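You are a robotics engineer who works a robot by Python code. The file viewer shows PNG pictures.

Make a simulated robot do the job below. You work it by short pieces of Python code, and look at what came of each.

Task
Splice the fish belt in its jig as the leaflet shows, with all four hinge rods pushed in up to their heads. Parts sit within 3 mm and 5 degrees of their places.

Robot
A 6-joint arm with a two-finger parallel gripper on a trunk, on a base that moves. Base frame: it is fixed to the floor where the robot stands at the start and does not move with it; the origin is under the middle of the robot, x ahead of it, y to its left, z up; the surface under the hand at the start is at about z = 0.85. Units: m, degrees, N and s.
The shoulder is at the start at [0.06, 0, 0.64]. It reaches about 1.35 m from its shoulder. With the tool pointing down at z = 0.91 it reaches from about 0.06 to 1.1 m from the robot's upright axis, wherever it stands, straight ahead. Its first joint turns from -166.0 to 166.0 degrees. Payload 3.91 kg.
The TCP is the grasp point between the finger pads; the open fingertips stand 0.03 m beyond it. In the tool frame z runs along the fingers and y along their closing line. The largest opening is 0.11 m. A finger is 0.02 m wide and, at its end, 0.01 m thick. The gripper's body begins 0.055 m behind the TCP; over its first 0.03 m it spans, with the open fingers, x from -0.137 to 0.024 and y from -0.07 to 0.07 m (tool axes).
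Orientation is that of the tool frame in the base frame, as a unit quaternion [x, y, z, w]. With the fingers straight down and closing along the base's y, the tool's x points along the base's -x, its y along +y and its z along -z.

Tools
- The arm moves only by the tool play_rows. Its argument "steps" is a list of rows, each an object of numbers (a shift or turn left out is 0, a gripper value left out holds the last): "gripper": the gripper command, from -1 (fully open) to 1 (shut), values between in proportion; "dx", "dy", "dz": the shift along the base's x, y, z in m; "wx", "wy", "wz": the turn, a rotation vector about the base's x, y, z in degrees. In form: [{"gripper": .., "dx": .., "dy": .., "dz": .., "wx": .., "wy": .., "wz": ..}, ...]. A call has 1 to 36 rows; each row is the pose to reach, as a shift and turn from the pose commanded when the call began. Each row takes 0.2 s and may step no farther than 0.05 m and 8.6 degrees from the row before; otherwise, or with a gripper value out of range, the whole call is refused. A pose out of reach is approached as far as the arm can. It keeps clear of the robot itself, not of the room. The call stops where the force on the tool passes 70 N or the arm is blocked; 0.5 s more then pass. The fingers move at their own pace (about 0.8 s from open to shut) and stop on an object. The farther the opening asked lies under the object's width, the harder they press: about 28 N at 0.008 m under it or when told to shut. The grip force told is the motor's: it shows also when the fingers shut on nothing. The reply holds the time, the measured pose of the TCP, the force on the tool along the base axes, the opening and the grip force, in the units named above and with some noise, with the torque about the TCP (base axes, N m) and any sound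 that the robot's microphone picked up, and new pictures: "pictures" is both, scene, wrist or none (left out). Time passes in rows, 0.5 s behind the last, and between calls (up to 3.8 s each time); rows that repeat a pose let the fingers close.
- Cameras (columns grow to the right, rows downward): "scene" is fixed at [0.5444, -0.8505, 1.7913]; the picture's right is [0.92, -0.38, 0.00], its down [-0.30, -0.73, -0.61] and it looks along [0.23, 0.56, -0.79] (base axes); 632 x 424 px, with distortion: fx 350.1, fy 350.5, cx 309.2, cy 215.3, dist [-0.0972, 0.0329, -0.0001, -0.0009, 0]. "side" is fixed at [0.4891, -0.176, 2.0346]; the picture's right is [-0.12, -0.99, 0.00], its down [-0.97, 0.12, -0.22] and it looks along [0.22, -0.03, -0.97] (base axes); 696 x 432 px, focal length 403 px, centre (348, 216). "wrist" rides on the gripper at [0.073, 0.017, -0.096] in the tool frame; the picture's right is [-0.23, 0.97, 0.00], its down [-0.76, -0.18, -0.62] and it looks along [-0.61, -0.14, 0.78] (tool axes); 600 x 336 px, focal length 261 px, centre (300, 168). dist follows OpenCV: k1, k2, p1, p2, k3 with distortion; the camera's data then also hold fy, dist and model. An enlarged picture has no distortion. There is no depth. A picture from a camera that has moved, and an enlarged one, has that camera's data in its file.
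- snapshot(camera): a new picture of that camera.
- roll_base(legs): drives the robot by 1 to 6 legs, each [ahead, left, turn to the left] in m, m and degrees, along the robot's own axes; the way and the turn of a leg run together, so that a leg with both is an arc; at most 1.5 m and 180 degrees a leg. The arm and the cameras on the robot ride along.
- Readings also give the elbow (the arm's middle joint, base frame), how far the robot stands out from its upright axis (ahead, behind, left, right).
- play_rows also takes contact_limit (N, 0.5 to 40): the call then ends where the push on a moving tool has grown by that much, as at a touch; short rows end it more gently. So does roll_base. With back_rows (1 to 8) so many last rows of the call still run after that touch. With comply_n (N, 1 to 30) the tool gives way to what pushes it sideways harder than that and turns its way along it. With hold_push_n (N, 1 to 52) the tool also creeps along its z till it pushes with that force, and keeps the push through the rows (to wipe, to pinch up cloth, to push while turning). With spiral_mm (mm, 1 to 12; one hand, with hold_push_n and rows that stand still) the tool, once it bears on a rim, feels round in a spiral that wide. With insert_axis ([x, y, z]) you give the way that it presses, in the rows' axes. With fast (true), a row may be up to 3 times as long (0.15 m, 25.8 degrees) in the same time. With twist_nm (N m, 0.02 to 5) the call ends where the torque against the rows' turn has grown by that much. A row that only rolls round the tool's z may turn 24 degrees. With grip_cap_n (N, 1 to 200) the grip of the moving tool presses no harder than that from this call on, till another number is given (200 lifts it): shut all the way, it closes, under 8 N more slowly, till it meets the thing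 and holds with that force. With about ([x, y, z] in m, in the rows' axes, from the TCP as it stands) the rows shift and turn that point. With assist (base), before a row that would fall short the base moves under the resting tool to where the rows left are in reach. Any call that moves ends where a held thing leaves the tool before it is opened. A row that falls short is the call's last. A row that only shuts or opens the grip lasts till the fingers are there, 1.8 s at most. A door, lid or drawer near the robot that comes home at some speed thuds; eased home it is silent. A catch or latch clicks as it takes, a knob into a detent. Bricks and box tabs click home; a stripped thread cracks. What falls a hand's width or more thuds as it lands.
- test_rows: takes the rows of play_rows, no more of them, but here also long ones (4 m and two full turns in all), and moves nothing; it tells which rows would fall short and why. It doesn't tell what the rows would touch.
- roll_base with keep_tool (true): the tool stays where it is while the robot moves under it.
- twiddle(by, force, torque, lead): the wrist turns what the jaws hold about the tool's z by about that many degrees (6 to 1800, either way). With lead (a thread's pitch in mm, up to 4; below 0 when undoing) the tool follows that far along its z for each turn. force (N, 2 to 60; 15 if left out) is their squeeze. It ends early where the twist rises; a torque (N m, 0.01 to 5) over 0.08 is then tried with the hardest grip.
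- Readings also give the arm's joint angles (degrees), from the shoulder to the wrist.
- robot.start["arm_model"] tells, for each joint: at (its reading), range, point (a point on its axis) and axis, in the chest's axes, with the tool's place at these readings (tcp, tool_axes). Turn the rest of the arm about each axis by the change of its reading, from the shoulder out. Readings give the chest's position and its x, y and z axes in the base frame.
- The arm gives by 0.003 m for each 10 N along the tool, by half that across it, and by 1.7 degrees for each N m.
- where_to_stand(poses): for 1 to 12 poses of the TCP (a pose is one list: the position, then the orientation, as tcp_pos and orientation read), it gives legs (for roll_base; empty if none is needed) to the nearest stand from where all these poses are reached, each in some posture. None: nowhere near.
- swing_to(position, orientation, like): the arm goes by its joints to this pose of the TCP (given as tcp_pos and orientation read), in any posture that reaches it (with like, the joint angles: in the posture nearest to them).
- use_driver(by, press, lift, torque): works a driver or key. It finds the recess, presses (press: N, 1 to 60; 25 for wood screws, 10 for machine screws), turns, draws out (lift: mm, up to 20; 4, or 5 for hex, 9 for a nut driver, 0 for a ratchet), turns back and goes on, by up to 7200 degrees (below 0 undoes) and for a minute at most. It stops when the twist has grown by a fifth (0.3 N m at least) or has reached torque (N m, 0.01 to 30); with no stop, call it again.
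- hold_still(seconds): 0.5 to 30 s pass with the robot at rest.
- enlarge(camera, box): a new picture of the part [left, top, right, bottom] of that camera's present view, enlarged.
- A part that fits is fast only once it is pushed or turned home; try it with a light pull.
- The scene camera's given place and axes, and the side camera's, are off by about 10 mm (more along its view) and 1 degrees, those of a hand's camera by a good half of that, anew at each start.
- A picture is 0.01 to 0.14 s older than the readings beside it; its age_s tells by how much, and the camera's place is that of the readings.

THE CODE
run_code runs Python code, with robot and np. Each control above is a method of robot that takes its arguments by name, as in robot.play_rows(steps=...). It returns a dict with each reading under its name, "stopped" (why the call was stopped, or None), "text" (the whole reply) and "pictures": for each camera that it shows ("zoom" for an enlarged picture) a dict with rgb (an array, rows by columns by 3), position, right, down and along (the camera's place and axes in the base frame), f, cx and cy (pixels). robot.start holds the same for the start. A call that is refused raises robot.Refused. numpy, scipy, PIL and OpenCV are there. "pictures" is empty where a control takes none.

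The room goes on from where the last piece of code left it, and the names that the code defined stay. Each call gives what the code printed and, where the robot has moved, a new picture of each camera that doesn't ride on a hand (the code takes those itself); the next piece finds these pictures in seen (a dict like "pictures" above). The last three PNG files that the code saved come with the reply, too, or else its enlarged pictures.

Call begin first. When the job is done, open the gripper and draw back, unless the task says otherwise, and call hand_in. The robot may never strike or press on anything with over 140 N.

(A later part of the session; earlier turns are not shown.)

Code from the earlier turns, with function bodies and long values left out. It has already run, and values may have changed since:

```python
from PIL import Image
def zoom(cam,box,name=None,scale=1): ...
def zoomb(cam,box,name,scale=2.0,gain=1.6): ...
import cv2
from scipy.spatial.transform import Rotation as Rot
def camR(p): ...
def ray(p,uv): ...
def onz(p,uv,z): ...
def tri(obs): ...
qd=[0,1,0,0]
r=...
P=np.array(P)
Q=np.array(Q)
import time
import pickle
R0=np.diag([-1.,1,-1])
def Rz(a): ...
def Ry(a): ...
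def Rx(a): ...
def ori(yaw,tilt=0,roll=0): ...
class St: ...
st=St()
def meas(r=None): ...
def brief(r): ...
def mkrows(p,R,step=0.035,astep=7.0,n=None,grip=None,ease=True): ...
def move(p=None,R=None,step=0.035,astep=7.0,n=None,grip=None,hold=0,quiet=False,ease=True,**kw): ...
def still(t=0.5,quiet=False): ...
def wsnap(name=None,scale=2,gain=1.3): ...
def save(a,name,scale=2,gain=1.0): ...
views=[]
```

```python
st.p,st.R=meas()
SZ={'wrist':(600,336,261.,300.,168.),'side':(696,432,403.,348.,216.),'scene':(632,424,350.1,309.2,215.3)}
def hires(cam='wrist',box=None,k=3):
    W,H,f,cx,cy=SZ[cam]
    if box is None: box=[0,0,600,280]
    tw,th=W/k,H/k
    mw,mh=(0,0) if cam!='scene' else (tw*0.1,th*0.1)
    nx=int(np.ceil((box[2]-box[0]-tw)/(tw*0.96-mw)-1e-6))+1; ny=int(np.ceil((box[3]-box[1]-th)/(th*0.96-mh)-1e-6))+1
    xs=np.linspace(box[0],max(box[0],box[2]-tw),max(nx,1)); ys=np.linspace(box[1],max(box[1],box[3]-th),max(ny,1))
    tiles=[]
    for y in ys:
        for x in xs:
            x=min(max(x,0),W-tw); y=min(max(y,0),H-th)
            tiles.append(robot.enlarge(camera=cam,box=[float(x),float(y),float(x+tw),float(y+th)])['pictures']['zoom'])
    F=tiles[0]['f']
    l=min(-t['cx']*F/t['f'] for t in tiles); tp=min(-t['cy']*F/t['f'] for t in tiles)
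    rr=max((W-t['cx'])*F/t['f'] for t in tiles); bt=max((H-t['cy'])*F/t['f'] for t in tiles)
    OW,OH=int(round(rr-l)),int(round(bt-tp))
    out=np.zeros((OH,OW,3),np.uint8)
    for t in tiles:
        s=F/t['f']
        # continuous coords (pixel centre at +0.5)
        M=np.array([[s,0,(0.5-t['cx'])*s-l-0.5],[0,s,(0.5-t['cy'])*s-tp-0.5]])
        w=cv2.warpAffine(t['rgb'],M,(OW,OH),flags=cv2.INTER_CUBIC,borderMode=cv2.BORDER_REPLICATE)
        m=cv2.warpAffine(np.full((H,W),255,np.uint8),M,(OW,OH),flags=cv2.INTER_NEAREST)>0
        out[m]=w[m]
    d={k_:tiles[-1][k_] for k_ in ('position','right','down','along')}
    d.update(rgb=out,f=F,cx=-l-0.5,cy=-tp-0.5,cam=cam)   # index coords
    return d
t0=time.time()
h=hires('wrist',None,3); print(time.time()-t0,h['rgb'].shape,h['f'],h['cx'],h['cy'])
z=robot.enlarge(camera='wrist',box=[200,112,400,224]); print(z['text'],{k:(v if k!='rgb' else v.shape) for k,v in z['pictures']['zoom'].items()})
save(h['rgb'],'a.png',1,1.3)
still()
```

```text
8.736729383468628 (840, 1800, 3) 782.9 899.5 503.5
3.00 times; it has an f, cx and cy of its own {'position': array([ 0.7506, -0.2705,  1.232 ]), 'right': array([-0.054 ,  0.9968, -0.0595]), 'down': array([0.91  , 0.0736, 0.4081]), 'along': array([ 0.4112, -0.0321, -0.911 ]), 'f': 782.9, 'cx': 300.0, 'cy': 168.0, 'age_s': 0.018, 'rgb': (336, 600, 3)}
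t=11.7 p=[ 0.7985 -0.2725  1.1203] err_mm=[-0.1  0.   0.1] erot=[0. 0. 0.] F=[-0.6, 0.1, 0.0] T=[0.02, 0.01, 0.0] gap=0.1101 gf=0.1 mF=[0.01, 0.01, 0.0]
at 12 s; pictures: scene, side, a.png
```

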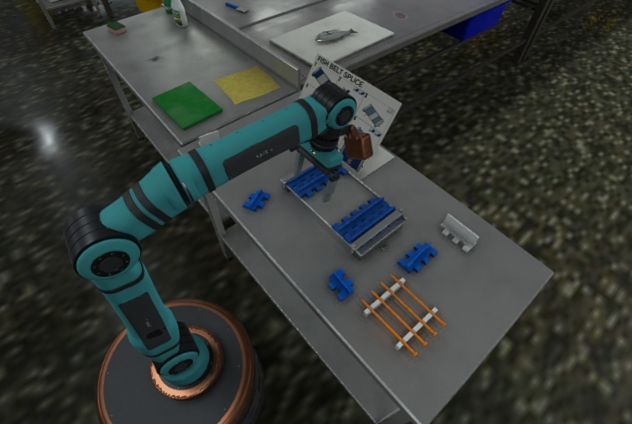

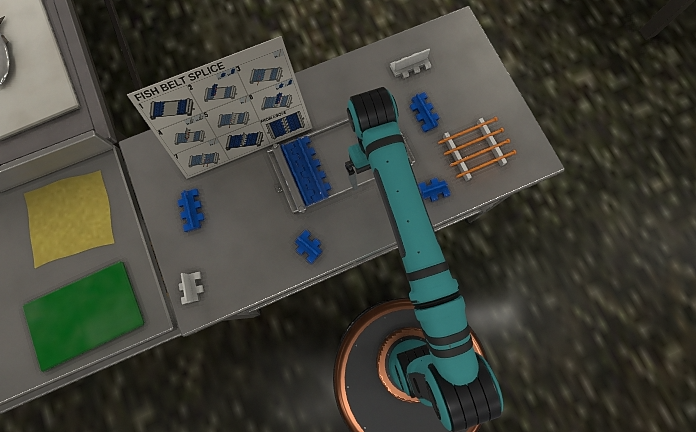

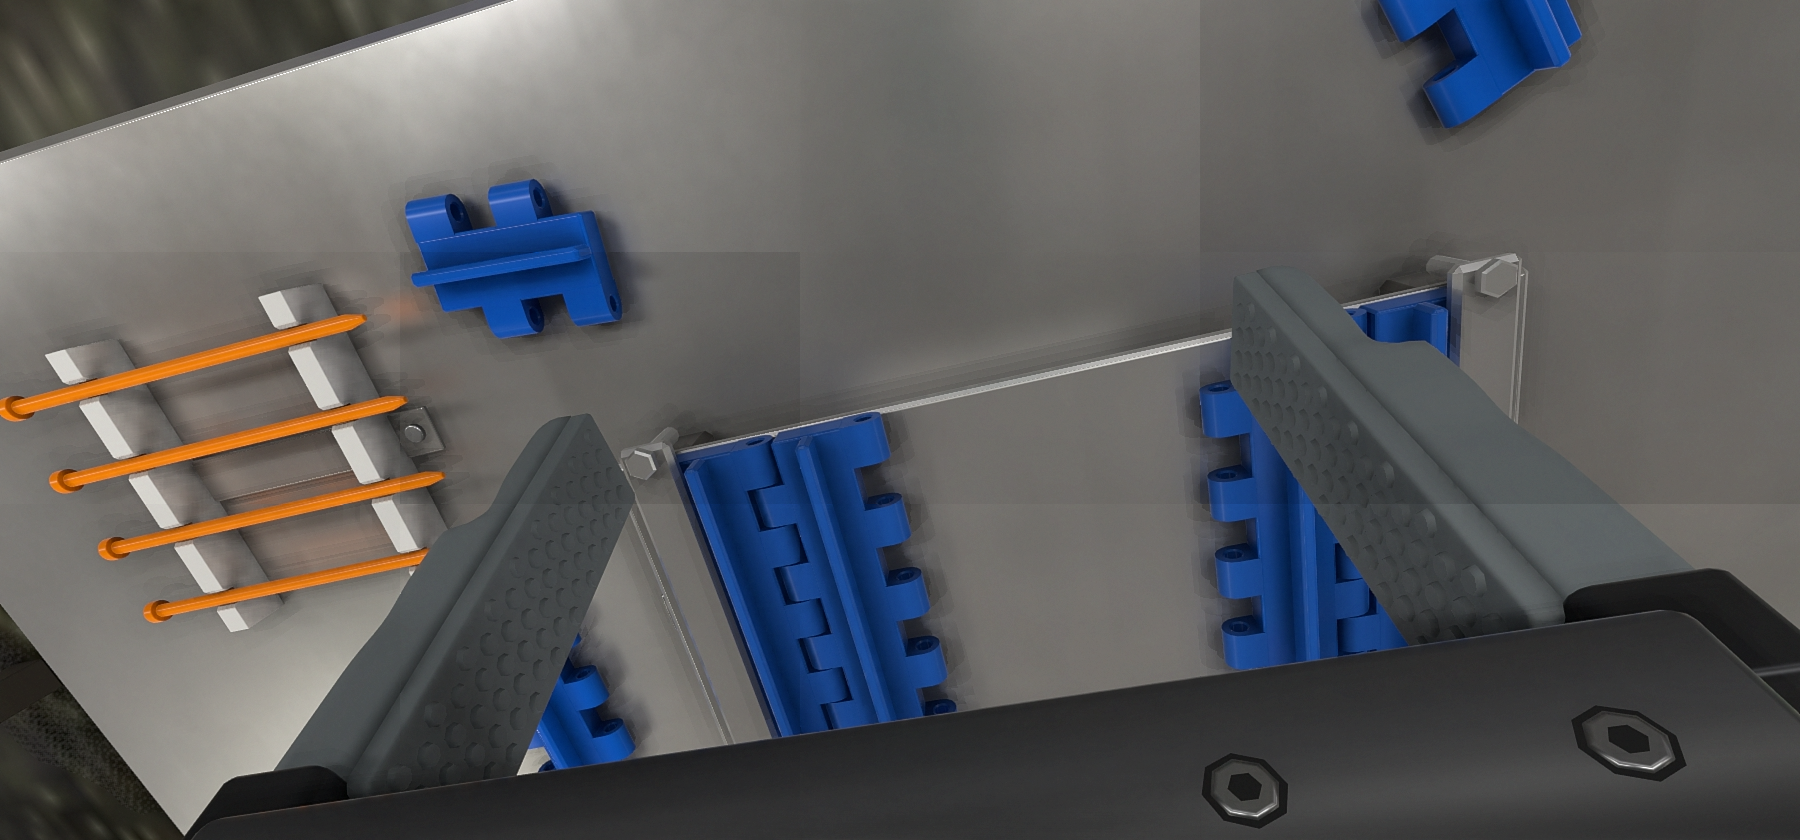

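```python
# nominal mount from readings
pT,RT=meas(); Rc=camR(h); 
print(RT.T@(h['position']-pT)); print(RT.T@Rc)
Rtc0=RT.T@Rc; ttc0=RT.T@(h['position']-pT)
toolpts=np.array([[x,y,0.03] for x in(-.01,.01) for y in(-.07,.07)]+[[x,y,-0.055] for x in(-.137,.024) for y in(-.07,.07)]+[[-.15,y,-0.15] for y in(-.04,.04)]+[[0.11,y,z] for y in(-.02,.05) for z in(-.085,-.13)])
LA=np.array([1.04,-0.128,0.85]); Lu=np.array([-0.29,0.957,0]); Lw=np.array([1.18,-0.09,1.12])-LA; Lw-=Lu*(Lw@Lu); Lh=np.linalg.norm(Lw); Lw/=Lh; Ln=np.cross(Lw,Lu)
print(Ln,Lh)
def leafdist(p,R):
    X=p+toolpts@R.T-LA
    a=np.clip(X@Lu,0,0.42); b=np.clip(X@Lw,0,Lh)
    return np.linalg.norm(X-np.outer(a,Lu)-np.outer(b,Lw),axis=1).min(), (p+toolpts@R.T)[:,2].min()
def lookat(T,R,d,pix=(300,110)):
    dc=np.array([(pix[0]-300)/261,(pix[1]-168)/261,1]); dc/=np.linalg.norm(dc)
    c=np.array(T)-d*(R@Rtc0@dc)
    return c-R@ttc0
TL=LA+Lu*0.2+Lw*0.14
plan=[]
for yaw,tilt,roll,d in [(25,35,0,0.36),(25,15,0,0.40),(25,50,0,0.36),(55,35,0,0.38),(0,35,0,0.38),(35,35,25,0.38),(15,35,-25,0.38),(10,25,25,0.42),(45,25,-25,0.42)]:
    R=ori(yaw,tilt,roll); p=lookat(TL,R,d); plan.append((p,R))
    dp=p-st.p; rv=Rot.from_matrix(R@st.R.T).as_rotvec(degrees=True)
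    t=robot.test_rows(steps=[dict(dx=dp[0],dy=dp[1],dz=dp[2],wx=rv[0],wy=rv[1],wz=rv[2])])
    print(p,np.round(leafdist(p,R),3),t['text'][:150])
```

```text
[ 0.0727  0.0149 -0.0963]
[[-0.2268 -0.7611 -0.6076]
 [ 0.9739 -0.1767 -0.1422]
 [ 0.0008 -0.624   0.7814]]
[-0.8431 -0.2555  0.4731] 0.30647360788448896
[0.8579 0.0187 1.1126] [0.2   1.082] every row is in reach
[0.8867 0.0365 1.2018] [0.207 1.17 ] every row is in reach
[0.8313 0.0063 1.0569] [0.2   1.027] every row is in reach
[ 0.9034 -0.0795  1.1224] [0.167 1.092] every row is in reach
[0.8312 0.1059 1.1224] [0.197 1.092] every row is in reach
[ 0.8939 -0.0746  1.1183] [0.176 1.061] every row is in reach
[0.8167 0.1084 1.0986] [0.199 1.042] every row is in reach
[ 0.8439 -0.0176  1.1746] [0.246 1.117] every row is in reach
[0.8127 0.0101 1.1515] [0.256 1.093] every row is in reach
at 12 s; pictures: scene, side
```

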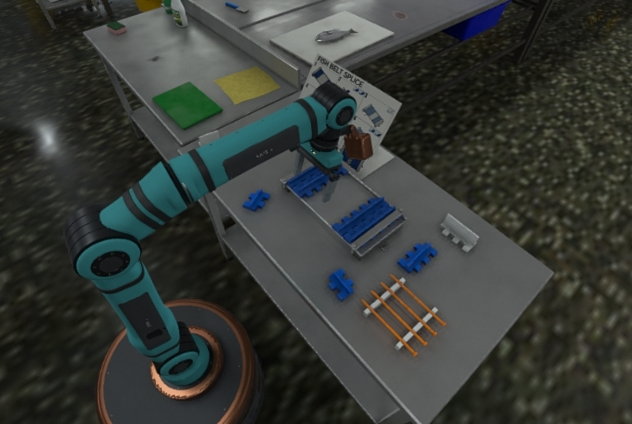

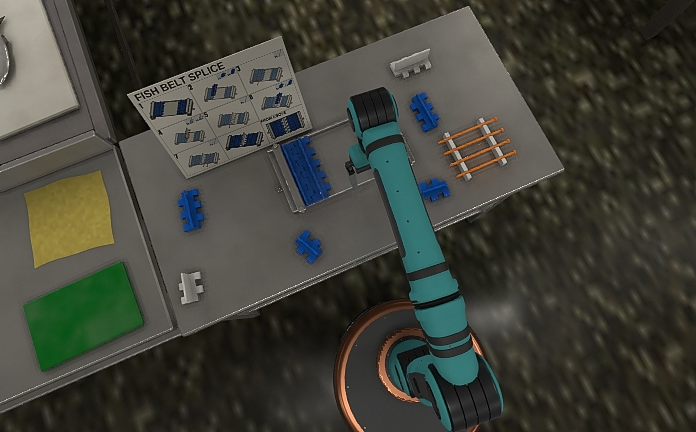

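```python
def grab(box=None,k=3,settle=0.8):
    r=still(settle,quiet=True)
    h=hires('wrist',box,k); h['tcp']=np.array(r['tcp_pos']); h['q']=np.array(r['orientation']); h['gap']=r['finger_gap']; h['joints']=r['joint angles']
    return h
cal=[]
for p,R in plan[:4]:
    move(p,R)
    h=grab([0,0,600,224]); cal.append(h)
    pT,RT=meas(); print(RT.T@(h['position']-pT), np.round(Rot.from_matrix(Rtc0.T@RT.T@camR(h)).as_rotvec(degrees=True),2),h['joints'])
save(np.rot90(cal[0]['rgb'],2),'a.png',1,1.2); save(np.rot90(cal[3]['rgb'],2),'b.png',1,1.2)
```

```text
t=15.2 p=[0.8581 0.0191 1.1129] err_mm=[0.2 0.4 0.3] erot=[-0.24  0.12  0.25] F=[0.8, 0.0, 0.1] T=[-0.02, -0.01, -0.01] gap=0.1101 gf=0.0
[ 0.0735  0.0168 -0.0963] [0.02 0.05 0.05] [-34.7, 0.0, 0.0, 89.5, -6.9, 56.1, 11.8]
t=17.6 p=[0.8891 0.0362 1.202 ] err_mm=[ 2.4 -0.3  0.2] erot=[0.12 0.19 0.3 ] F=[0.4, -0.2, 0.5] T=[0.02, -0.02, 0.01] gap=0.1101 gf=0.2
[ 0.0734  0.0182 -0.0951] [-0.   -0.11  0.01] [-33.5, 12.8, 0.0, 61.1, -2.2, 91.0, 8.3]
t=20.1 p=[0.8313 0.0079 1.0582] err_mm=[-0.   1.6  1.3] erot=[-0.2   0.03  0.27] F=[-0.4, 0.1, 1.2] T=[-0.02, 0.0, 0.01] gap=0.1101 gf=0.0
[ 0.0739  0.0157 -0.0967] [-0.02 -0.04  0.19] [-36.0, -6.5, 0.0, 105.8, -16.0, 32.4, 20.6]
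t=22.7 p=[ 0.9037 -0.0785  1.1231] err_mm=[0.3 1.  0.7] erot=[ 0.08 -0.07  0.38] F=[0.4, 0.0, 0.2] T=[0.01, 0.02, -0.03] gap=0.1101 gf=0.2
[ 0.0738  0.0175 -0.0966] [ 0.04 -0.04  0.15] [-18.6, 1.0, 0.0, 87.3, 22.2, 63.7, -41.2]
at 23 s; pictures: scene, side, a.png, b.png
```

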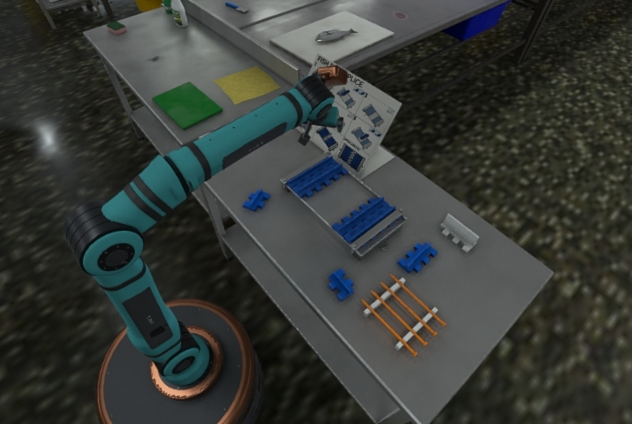

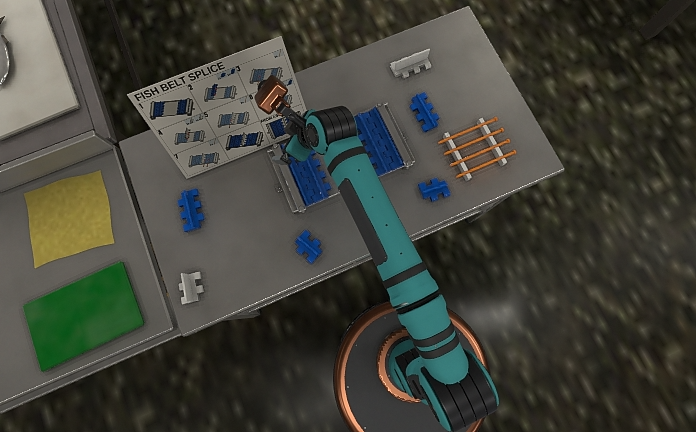

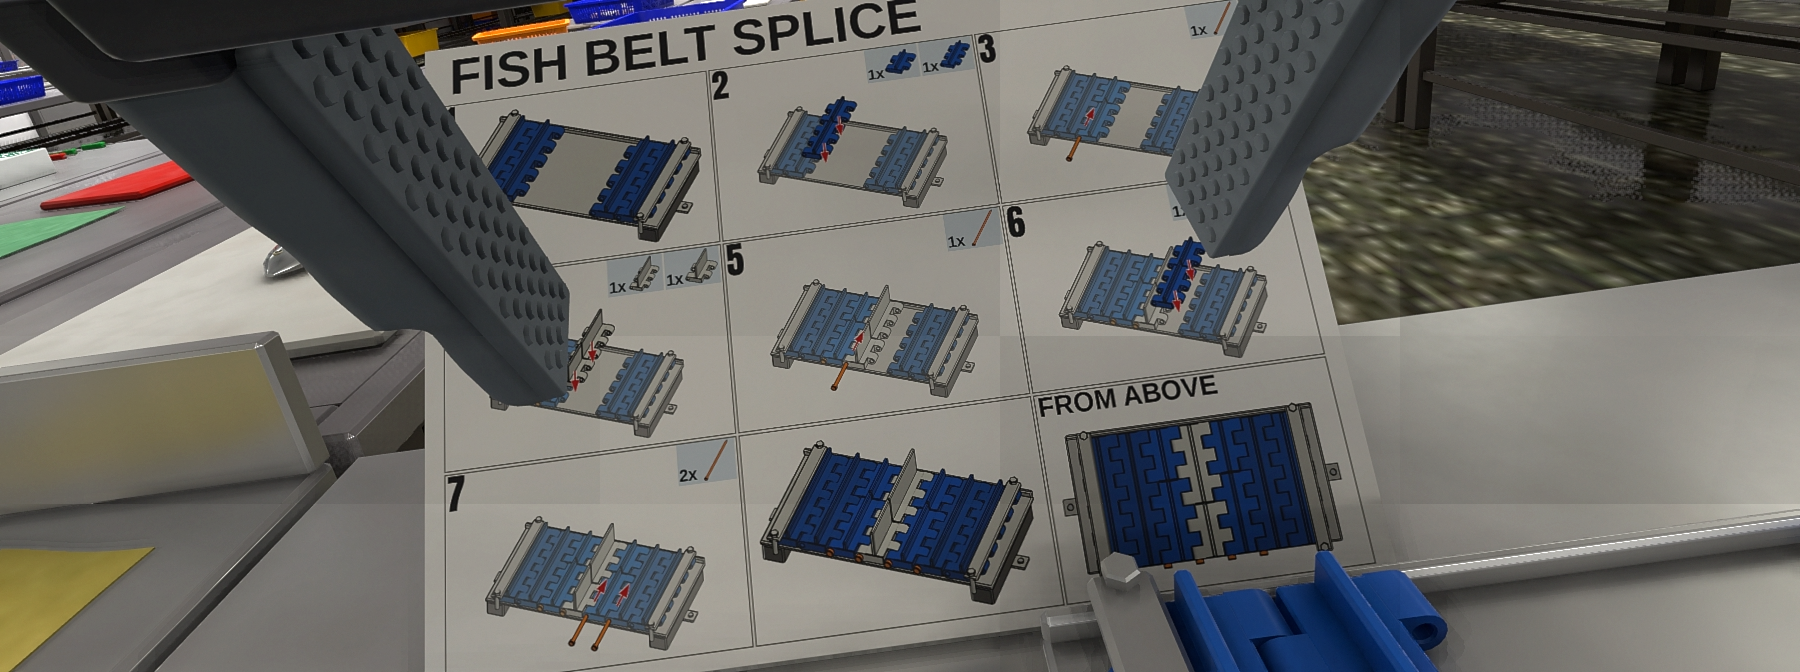

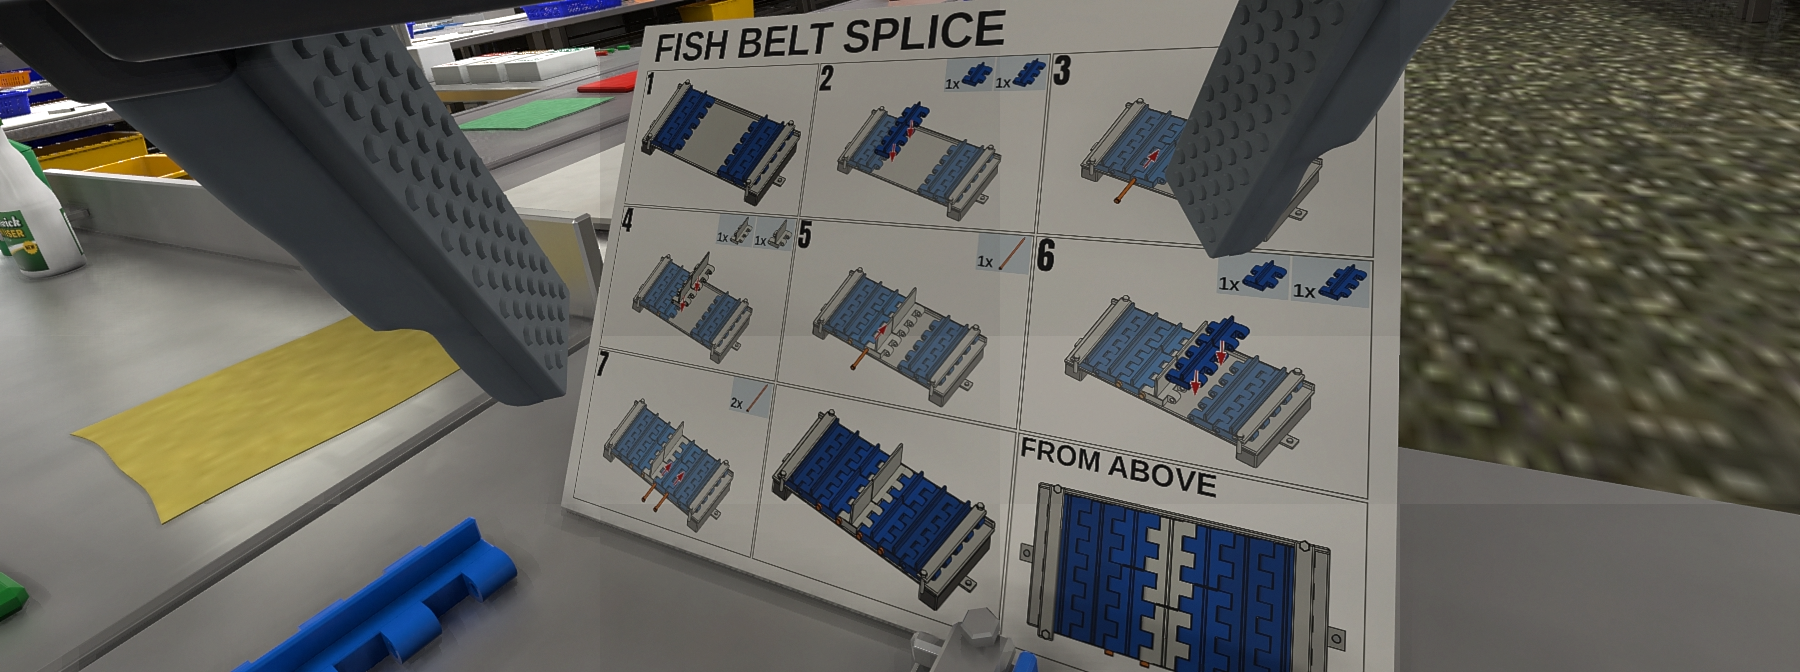

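```python
for p,R in plan[4:]:
    move(p,R)
    h=grab([0,0,600,224]); cal.append(h)
    pT,RT=meas(); print(RT.T@(h['position']-pT), np.round(Rot.from_matrix(Rtc0.T@RT.T@camR(h)).as_rotvec(degrees=True),2),h['joints'])
pickle.dump(cal,open('cal.pkl','wb'))
save(np.vstack([np.hstack([np.rot90(cal[i]['rgb'],2) for i in ii]) for ii in ((1,2),(4,5),(6,7))]),'a.png',0.4,1.2)
```

```text
t=26.0 p=[0.831  0.1066 1.1223] err_mm=[-0.2  0.7 -0.1] erot=[-0.18  0.09 -0.18] F=[-0.1, 0.2, -0.3] T=[0.01, -0.04, -0.02] gap=0.1101 gf=0.1
[ 0.0736  0.0157 -0.0959] [0.13 0.07 0.13] [-46.5, 5.9, 0.0, 81.7, -26.7, 68.9, 51.3]
t=29.5 p=[ 0.8936 -0.0754  1.1189] err_mm=[-0.3 -0.8  0.6] erot=[ 0.03 -0.27  0.06] F=[0.0, 0.9, 1.0] T=[-0.01, 0.01, 0.0] gap=0.1101 gf=0.1
[ 0.0729  0.0174 -0.0961] [ 0.13  0.04 -0.13] [-16.3, 0.1, 0.0, 90.4, 34.6, 63.4, -19.3]
t=33.0 p=[0.8178 0.1099 1.0986] err_mm=[ 1.1  1.5 -0. ] erot=[-0.05  0.02  0.23] F=[0.8, -0.3, 0.4] T=[0.01, 0.04, 0.01] gap=0.1101 gf=0.1
[ 0.0727  0.0162 -0.0967] [-0.02  0.07  0.07] [-50.7, 6.9, 0.0, 84.7, -40.0, 73.6, 34.4]
t=36.3 p=[ 0.8452 -0.0172  1.1758] err_mm=[1.3 0.4 1.2] erot=[0.07 0.09 0.22] F=[-0.4, 0.2, -0.3] T=[0.02, 0.03, 0.0] gap=0.1101 gf=0.1
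[ 0.0736  0.0166 -0.0952] [ 0.02 -0.16  0.03] [-27.0, -1.4, 0.0, 84.4, 15.6, 65.5, 20.2]
t=39.6 p=[0.8132 0.011  1.1516] err_mm=[0.5 0.9 0.1] erot=[-0.19  0.2   0.03] F=[-0.2, 0.1, -0.8] T=[-0.01, -0.04, 0.02] gap=0.1101 gf=0.0
[ 0.0737  0.0172 -0.096 ] [ 0.12  0.06 -0.08] [-40.8, -1.6, 0.0, 87.1, -22.5, 67.7, -6.0]
at 40 s; pictures: scene, side, a.png
```

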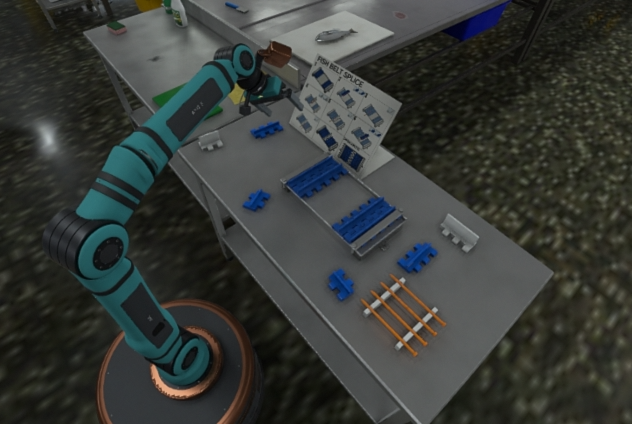

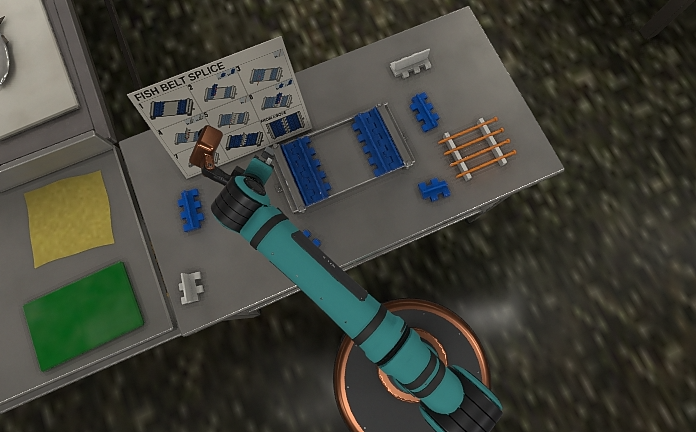

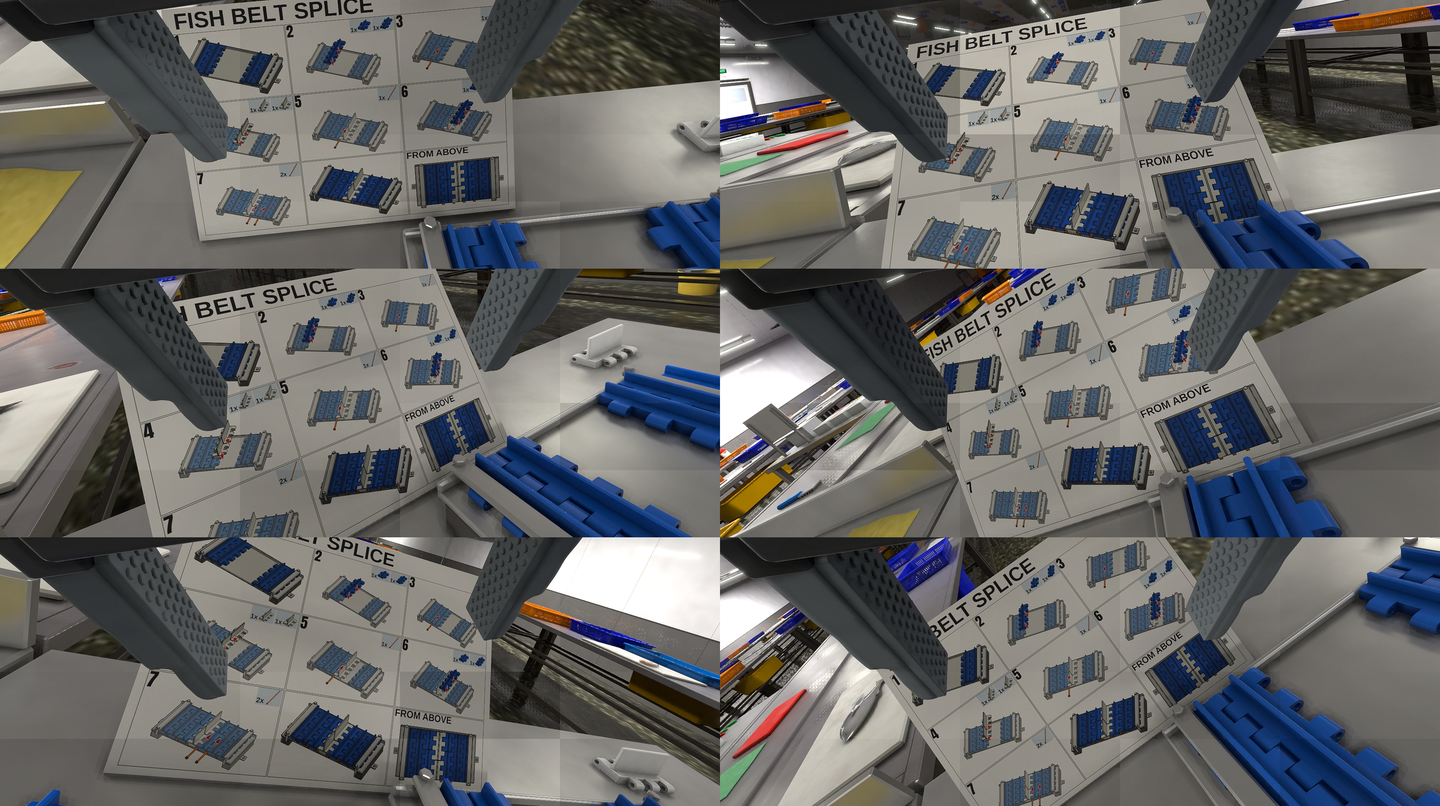

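```python
from scipy.optimize import least_squares
sift=cv2.SIFT_create(6000)
G=[cv2.cvtColor(c['rgb'],cv2.COLOR_RGB2GRAY) for c in cal]
Hh,Ww=G[0].shape
fm=np.full((Hh,Ww),255,np.uint8)
cv2.fillPoly(fm,[np.array([[545,400],[600,400],[650,495],[560,672],[320,672],[440,510]]),np.array([[1220,265],[1300,250],[1440,325],[1800,620],[1800,672],[1400,672],[1220,390]]),np.array([[1100,672],[1800,590],[1800,672]])],0)
ref=1
def proj_nom(c,X):
    Y=(X-c['position'])@camR(c); return np.stack([c['f']*Y[...,0]/Y[...,2]+c['cx'],c['f']*Y[...,1]/Y[...,2]+c['cy']],-1)
kd=[sift.detectAndCompute(g,fm) for g in G]
Hs={}
for i in range(len(cal)):
    if i==ref: Hs[i]=np.eye(3); continue
    m=cv2.BFMatcher().knnMatch(kd[ref][1],kd[i][1],k=2)
    g=[a for a,b in m if a.distance<0.75*b.distance]
    a=np.float32([kd[ref][0][x.queryIdx].pt for x in g]); b=np.float32([kd[i][0][x.trainIdx].pt for x in g])
    Hm,inl=cv2.findHomography(a,b,cv2.RANSAC,2.0); Hs[i]=Hm; print(i,len(g),inl.sum())
lm=np.zeros_like(fm); cv2.fillPoly(lm,[np.array([[530,170],[1280,90],[1380,600],[530,660]])],255)
pts=cv2.goodFeaturesToTrack(G[ref],500,0.02,12,mask=cv2.erode(fm&lm,np.ones((25,25),np.uint8)))
def nrm(g):
    g=g.astype(np.float32); m=cv2.GaussianBlur(g,(0,0),15); return np.clip(128+100*(cv2.GaussianBlur(g,(0,0),1.0)-m)/(m+10),0,255).astype(np.uint8)
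obs={}
for i in range(len(cal)):
    if i==ref: obs[i]=(np.arange(len(pts)),pts.reshape(-1,2)); continue
    w=cv2.warpPerspective(G[i],Hs[i],(Ww,Hh),flags=cv2.INTER_CUBIC|cv2.WARP_INVERSE_MAP)
    wm=cv2.erode(cv2.warpPerspective(fm,Hs[i],(Ww,Hh),flags=cv2.INTER_NEAREST|cv2.WARP_INVERSE_MAP),np.ones((25,25),np.uint8))
    q,s,e=cv2.calcOpticalFlowPyrLK(nrm(G[ref]),nrm(w),pts,None,winSize=(21,21),maxLevel=0)
    ok=(s.ravel()>0)&(np.linalg.norm(q-pts,axis=2).ravel()<2)&(wm[pts[:,0,1].astype(int),pts[:,0,0].astype(int)]>0)&(e.ravel()<8)
    b=cv2.perspectiveTransform(q[ok],Hs[i]).reshape(-1,2)
    H2,inl=cv2.findHomography(pts[ok],b,cv2.RANSAC,0.7); inl=inl.ravel()>0
    obs[i]=(np.where(ok)[0][inl],b[inl]); print(i,ok.sum(),inl.sum(),np.std(cv2.perspectiveTransform(pts[ok][inl],H2).reshape(-1,2)-b[inl]))
def poses(src,x):
    out=[]
    for c in cal:
        if src=='cam': Rn,pn=camR(c),np.array(c['position'])
        else:
            RT=Rot.from_quat(c['q']).as_matrix(); Rn,pn=RT@Rtc0,c['tcp']+RT@np.array([0.073,0.017,-0.096])
        out.append((Rn@Rot.from_rotvec(x[:3]).as_matrix(),pn+Rn@x[3:6]))
    return out
def resid(x,src,free=False,w=(1,1)):
    ps=poses(src,x); res=[]
    if free:
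        d=x[10:].reshape(-1,6)
        ps=[(R@Rot.from_rotvec(dd[:3]).as_matrix(),p+dd[3:]) for (R,p),dd in zip(ps,d)]
        res.append((d[:,:3]/np.radians(0.05)*w[0]).ravel()); res.append((d[:,3:]/0.0005*w[1]).ravel())
    n=Ln+x[6]*Lu+x[7]*Lw; n/=np.linalg.norm(n); o=TL+x[8]*Ln
    c=cal[ref]; f=c['f']*(1+x[9]); R,p=ps[ref]; uv=pts.reshape(-1,2)
    d=np.c_[(uv[:,0]-c['cx'])/f,(uv[:,1]-c['cy'])/f,np.ones(len(uv))]@R.T
    X=p+d*(((o-p)@n)/(d@n))[:,None]
    for i,(idx,b) in obs.items():
        if i==ref: continue
        R,p=ps[i]; Y=(X[idx]-p)@R; c=cal[i]
        res.append((np.c_[f*Y[:,0]/Y[:,2]+c['cx'],f*Y[:,1]/Y[:,2]+c['cy']]-b).ravel())
    return np.concatenate(res)
for src in('cam','tcp'):
    s=least_squares(resid,np.zeros(10),args=(src,),x_scale=0.01)
    print(src,np.sqrt(np.mean(s.fun**2)),np.degrees(s.x[:3]),s.x[3:6]*1000,s.x[6:])
    s=least_squares(resid,np.r_[s.x,np.zeros(54)],args=(src,True),x_scale=0.01)
    print(' free',np.sqrt(np.mean(s.fun[54:]**2)),np.degrees(s.x[:3]),s.x[3:6]*1000,s.x[6:10])
    d=s.x[10:].reshape(-1,6); print(np.c_[np.degrees(d[:,:3]),d[:,3:]*1000].round(2))
```

```text
0 746 438
2 585 299
3 576 287
4 669 339
5 673 342
6 673 328
7 766 480
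8 716 397
0 422 421 0.07952532
2 410 402 0.09219165
3 424 417 0.072049394
4 377 376 0.090806894
5 415 411 0.07623341
6 418 412 0.09133679
7 399 398 0.059336845
8 401 398 0.060018014
cam 1.3989489030641582 [-0.0158 -0.0621  0.6015] [-0.9957 -2.9807  4.901 ] [ 0.0001  0.0287 -0.0148 -0.0075]
 free 0.08098468341225695 [0.3393 0.2762 0.0497] [-2.6657 -2.1293 11.5251] [ 0.      0.0304 -0.0148  0.0005]
[[ 0.    0.01  0.   -0.12  0.16  0.21]
 [-0.   -0.04  0.01  0.18 -0.08 -0.01]
 [ 0.06  0.06  0.   -0.37  0.6  -0.09]
 [-0.02 -0.   -0.06  0.3   0.25  0.18]
 [-0.02 -0.   -0.01  0.26 -0.43  0.42]
 [-0.02 -0.03  0.05  0.1  -0.28 -0.36]
 [ 0.07 -0.   -0.03 -0.48 -0.4  -0.97]
 [-0.01  0.03 -0.01 -0.17  0.15  0.35]
 [-0.05 -0.02  0.05  0.3   0.04  0.26]]
tcp 0.7120896035902827 [ 0.4927  0.1116 -0.014 ] [-1.5983  1.3965  2.6821] [ 0.0018  0.0341 -0.0158 -0.0006]
 free 0.08859054662734422 [0.3942 0.0945 0.2592] [-1.8951 -0.6537  8.1939] [ 0.0027  0.0312 -0.0162  0.0007]
[[-0.01  0.05  0.    0.05  0.29  0.31]
 [-0.02 -0.08  0.02  0.06  0.86 -0.21]
 [ 0.02 -0.02  0.08 -0.18 -0.27 -0.23]
 [-0.05 -0.03  0.05 -0.02 -0.41  0.18]
 [ 0.04  0.02  0.05  0.34 -0.41  0.09]
 [-0.01  0.04 -0.1   0.15  0.23 -0.16]
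 [ 0.04  0.04 -0.03 -0.06  0.02  0.13]
 [-0.03 -0.03  0.01 -0.2   0.08 -0.22]
 [ 0.02  0.02 -0.08 -0.14 -0.39  0.12]]
at 40 s; pictures: none, as the robot has not moved
```

```python
move([0.70,0.05,1.10],ori(30,0))
fing=[]
for g in (-1,-0.5,0,0.5,1):
    move(grip=g,hold=3,quiet=True)
    h=grab([100,56,560,280],k=3); fing.append(h); print(h['gap'],st.last['tcp_pos'])
move(grip=-1,hold=3)
save(fing[2]['rgb'],'a.png',1.2,1.8); save(fing[4]['rgb'],'b.png',1.2,1.8)
```

```text
t=43.2 p=[0.6997 0.0512 1.1011] err_mm=[-0.3  1.2  1.1] erot=[-0.28  0.16  0.49] F=[-0.5, 0.1, 0.7] T=[0.0, 0.03, 0.03] gap=0.1101 gf=0.0
0.1101 [0.6997, 0.0512, 1.1012]
0.083 [0.6995, 0.0491, 1.1017]
0.055 [0.6987, 0.0497, 1.101]
0.0268 [0.6986, 0.0508, 1.1012]
0.0002 [0.6985, 0.0496, 1.1016]
t=54.6 p=[0.7002 0.0504 1.1004] err_mm=[0.2 0.4 0.4] erot=[-0.2   0.3   0.38] F=[-0.2, -0.3, 0.6] T=[0.02, 0.03, 0.01] gap=0.1098 gf=0.0 mF=[-0.08, -0.17, -0.17]
at 55 s; pictures: scene, side, a.png, b.png
```

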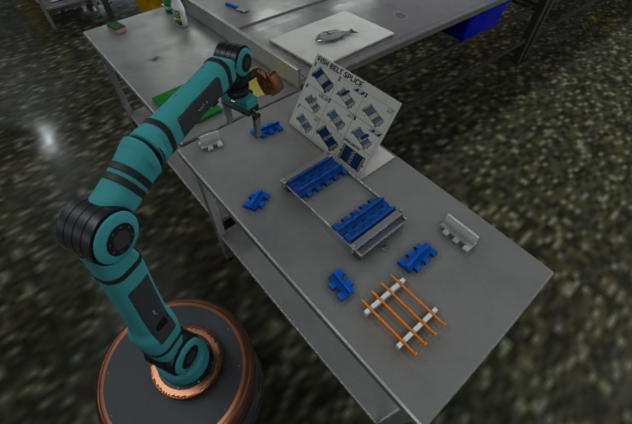

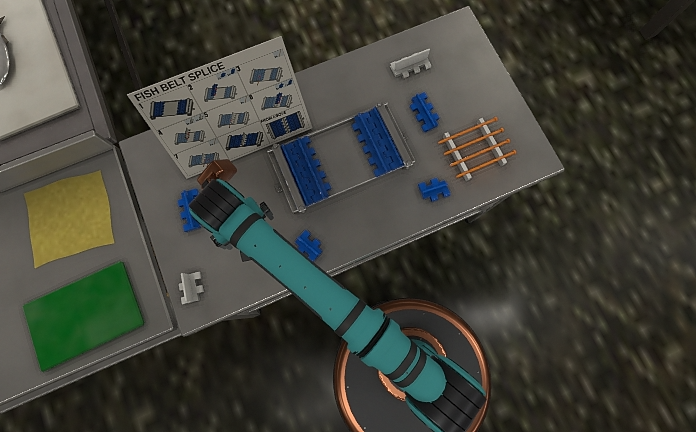

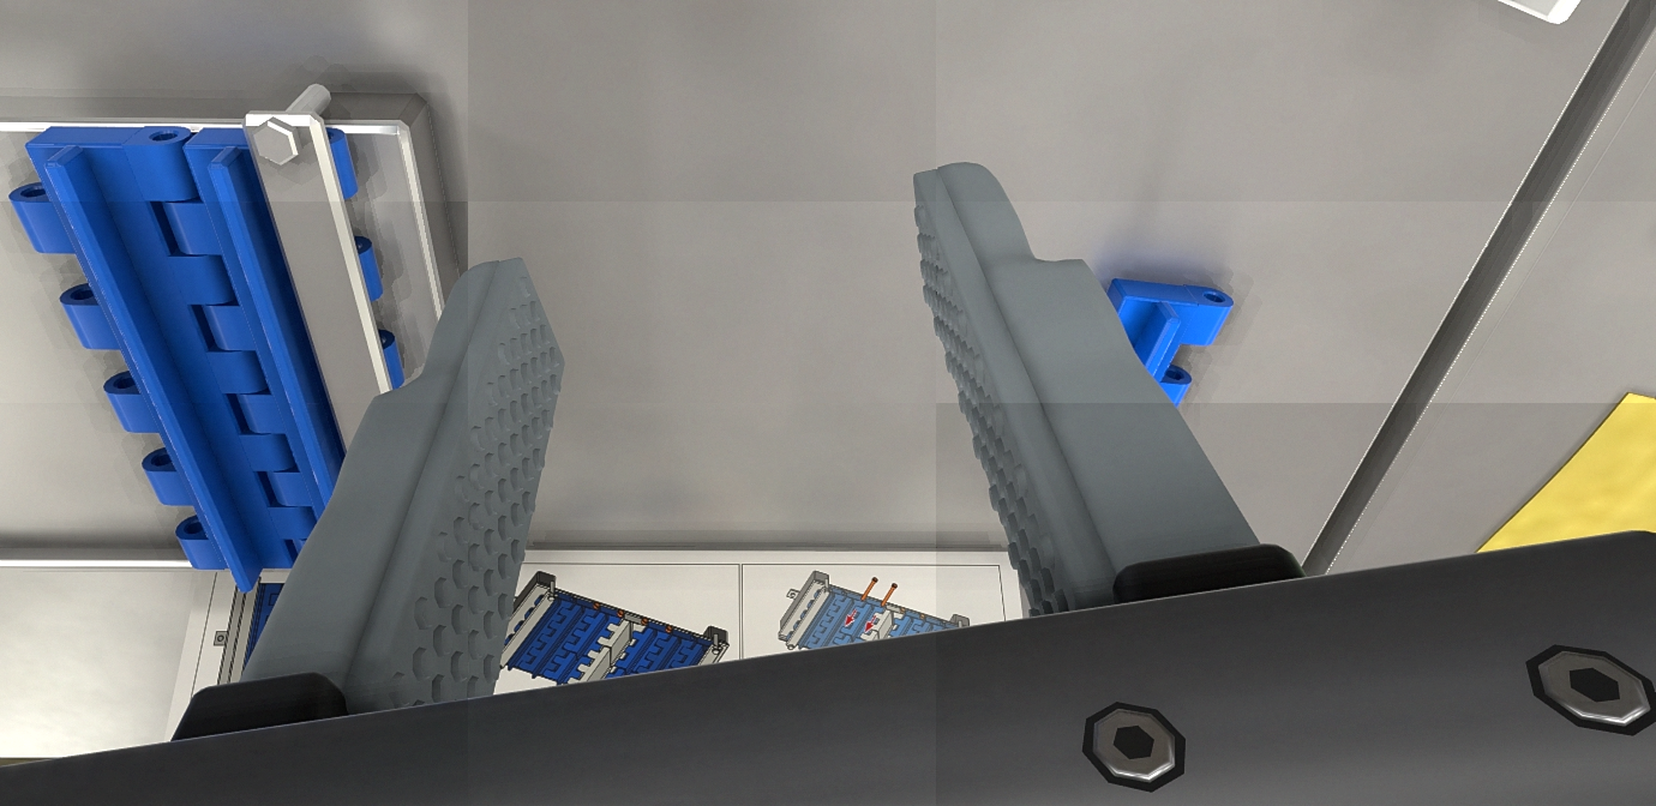

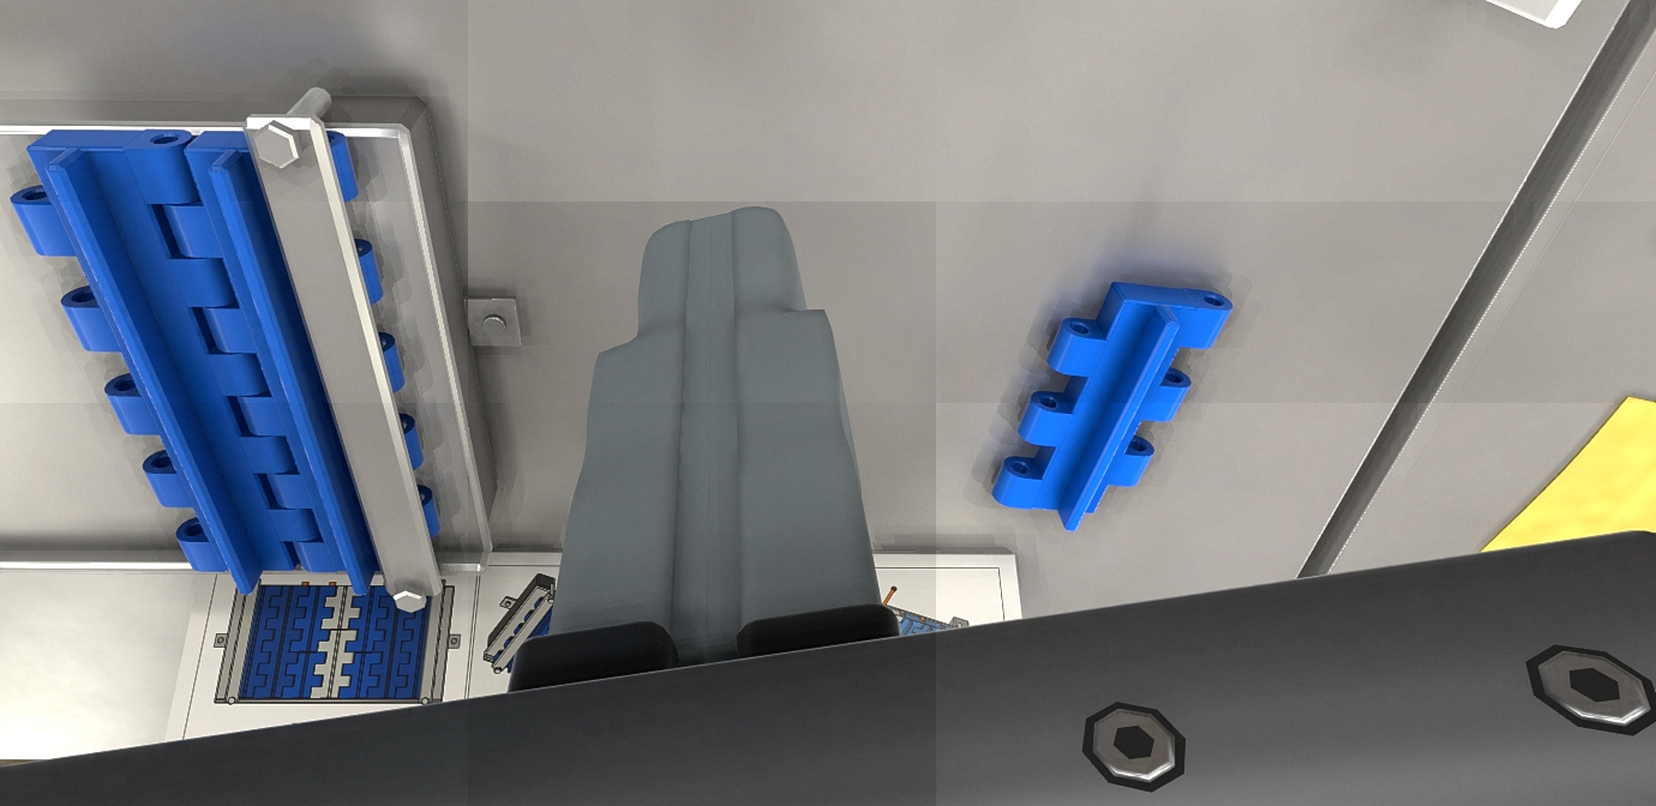

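```python
def campose(c,src='tcp'):
    if src=='cam': return camR(c),np.array(c['position'])
    RT=Rot.from_quat(c['q']).as_matrix(); return RT@Rtc0,c['tcp']+RT@np.array([0.073,0.017,-0.096])
def trk(a,b,uv,w=25):
    A=cv2.cvtColor(a,cv2.COLOR_RGB2GRAY);B=cv2.cvtColor(b,cv2.COLOR_RGB2GRAY)
    q,s,e=cv2.calcOpticalFlowPyrLK(nrm(A),nrm(B),np.float32([[uv]]),None,winSize=(2*w+1,2*w+1),maxLevel=2); return q.ravel()
uv=(232,118)
for src in('cam','tcp'):
    R,p=campose(fing[4],src); c=fing[4]; d=R@np.array([(uv[0]-c['cx'])/c['f'],(uv[1]-c['cy'])/c['f'],1]); X=p+d*(0.93-p[2])/d[2]
    for c in fing:
        R,p=campose(c,src); Y=(X-p)@R; pr=np.array([c['f']*Y[0]/Y[2]+c['cx'],c['f']*Y[1]/Y[2]+c['cy']])
        print(src,(pr-uv).round(1),(trk(fing[4]['rgb'],c['rgb'],uv)-uv).round(1),c['joints'])
def projT(c,Xt,Rtc=None,ttc=None):
    Rtc=Rtc0 if Rtc is None else Rtc; ttc=np.array([0.073,0.017,-0.096]) if ttc is None else ttc
    Y=(np.array(Xt)-ttc)@Rtc; return np.stack([c['f']*Y[...,0]/Y[...,2]+c['cx'],c['f']*Y[...,1]/Y[...,2]+c['cy']],-1)
def crop(img,c,w,s,gain=1.8,grid=10):
    x0,y0=int(c[0]-w),int(c[1]-w)
    a=cv2.getRectSubPix(img,(2*w+1,2*w+1),(x0+w,y0+w))
    a=cv2.resize(np.clip(a*gain,0,255).astype(np.uint8),None,fx=s,fy=s,interpolation=cv2.INTER_CUBIC)
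    for x in range((x0//grid+1)*grid,x0+2*w,grid):
        X=int((x-x0+0.5)*s); cv2.line(a,(X,0),(X,6),(255,255,0),1)
        if x%(2*grid)==0: cv2.putText(a,str(x),(X-12,18),0,0.35,(255,255,0),1)
    for y in range((y0//grid+1)*grid,y0+2*w,grid):
        Y=int((y-y0+0.5)*s); cv2.line(a,(0,Y),(6,Y),(255,255,0),1)
        if y%(2*grid)==0: cv2.putText(a,str(y),(8,Y+4),0,0.35,(255,255,0),1)
    return a,(x0,y0)
rows=[]
for sg in(-1,1):
    row=[]
    for c in fing[:4]:
        P2=projT(c,[[x,sg*c['gap']/2,0.03] for x in(-.01,.01)])
        a,o=crop(c['rgb'],P2.mean(0),70,3)
        for q in P2: cv2.circle(a,tuple(((q-o+0.5)*3).astype(int)),3,(255,0,0),-1)
        row.append(a)
    rows.append(np.hstack(row))
Image.fromarray(np.vstack(rows)).save('a.png')
```

```text
cam [-0.2 -6. ] [ 2.  -1.8] [-43.8, 1.4, 0.0, 85.4, -0.1, 93.3, 13.7]
cam [-0.9 -8.8] [-2.7 -3.5] [-43.8, 1.3, 0.0, 85.5, 0.1, 93.0, 13.7]
cam [ -0.  -10.1] [-0.5 -2.8] [-43.7, 1.3, 0.0, 85.5, 0.1, 93.0, 13.6]
cam [-1.1 -2.9] [-1.1 -2.7] [-43.8, 1.4, 0.0, 85.4, 0.1, 93.2, 13.7]
cam [0. 0.] [0. 0.] [-43.8, 1.3, 0.0, 85.5, 0.1, 93.2, 13.7]
tcp [-0.6 -6.6] [ 2.  -1.8] [-43.8, 1.4, 0.0, 85.4, -0.1, 93.3, 13.7]
tcp [ 1.1 -5.3] [-2.7 -3.5] [-43.8, 1.3, 0.0, 85.5, 0.1, 93.0, 13.7]
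tcp [-1.4 -3. ] [-0.5 -2.8] [-43.7, 1.3, 0.0, 85.5, 0.1, 93.0, 13.6]
tcp [-4.2 -2.8] [-1.1 -2.7] [-43.8, 1.4, 0.0, 85.4, 0.1, 93.2, 13.7]
tcp [-0.  0.] [0. 0.] [-43.8, 1.3, 0.0, 85.5, 0.1, 93.2, 13.7]
at 55 s; pictures: a.png
```

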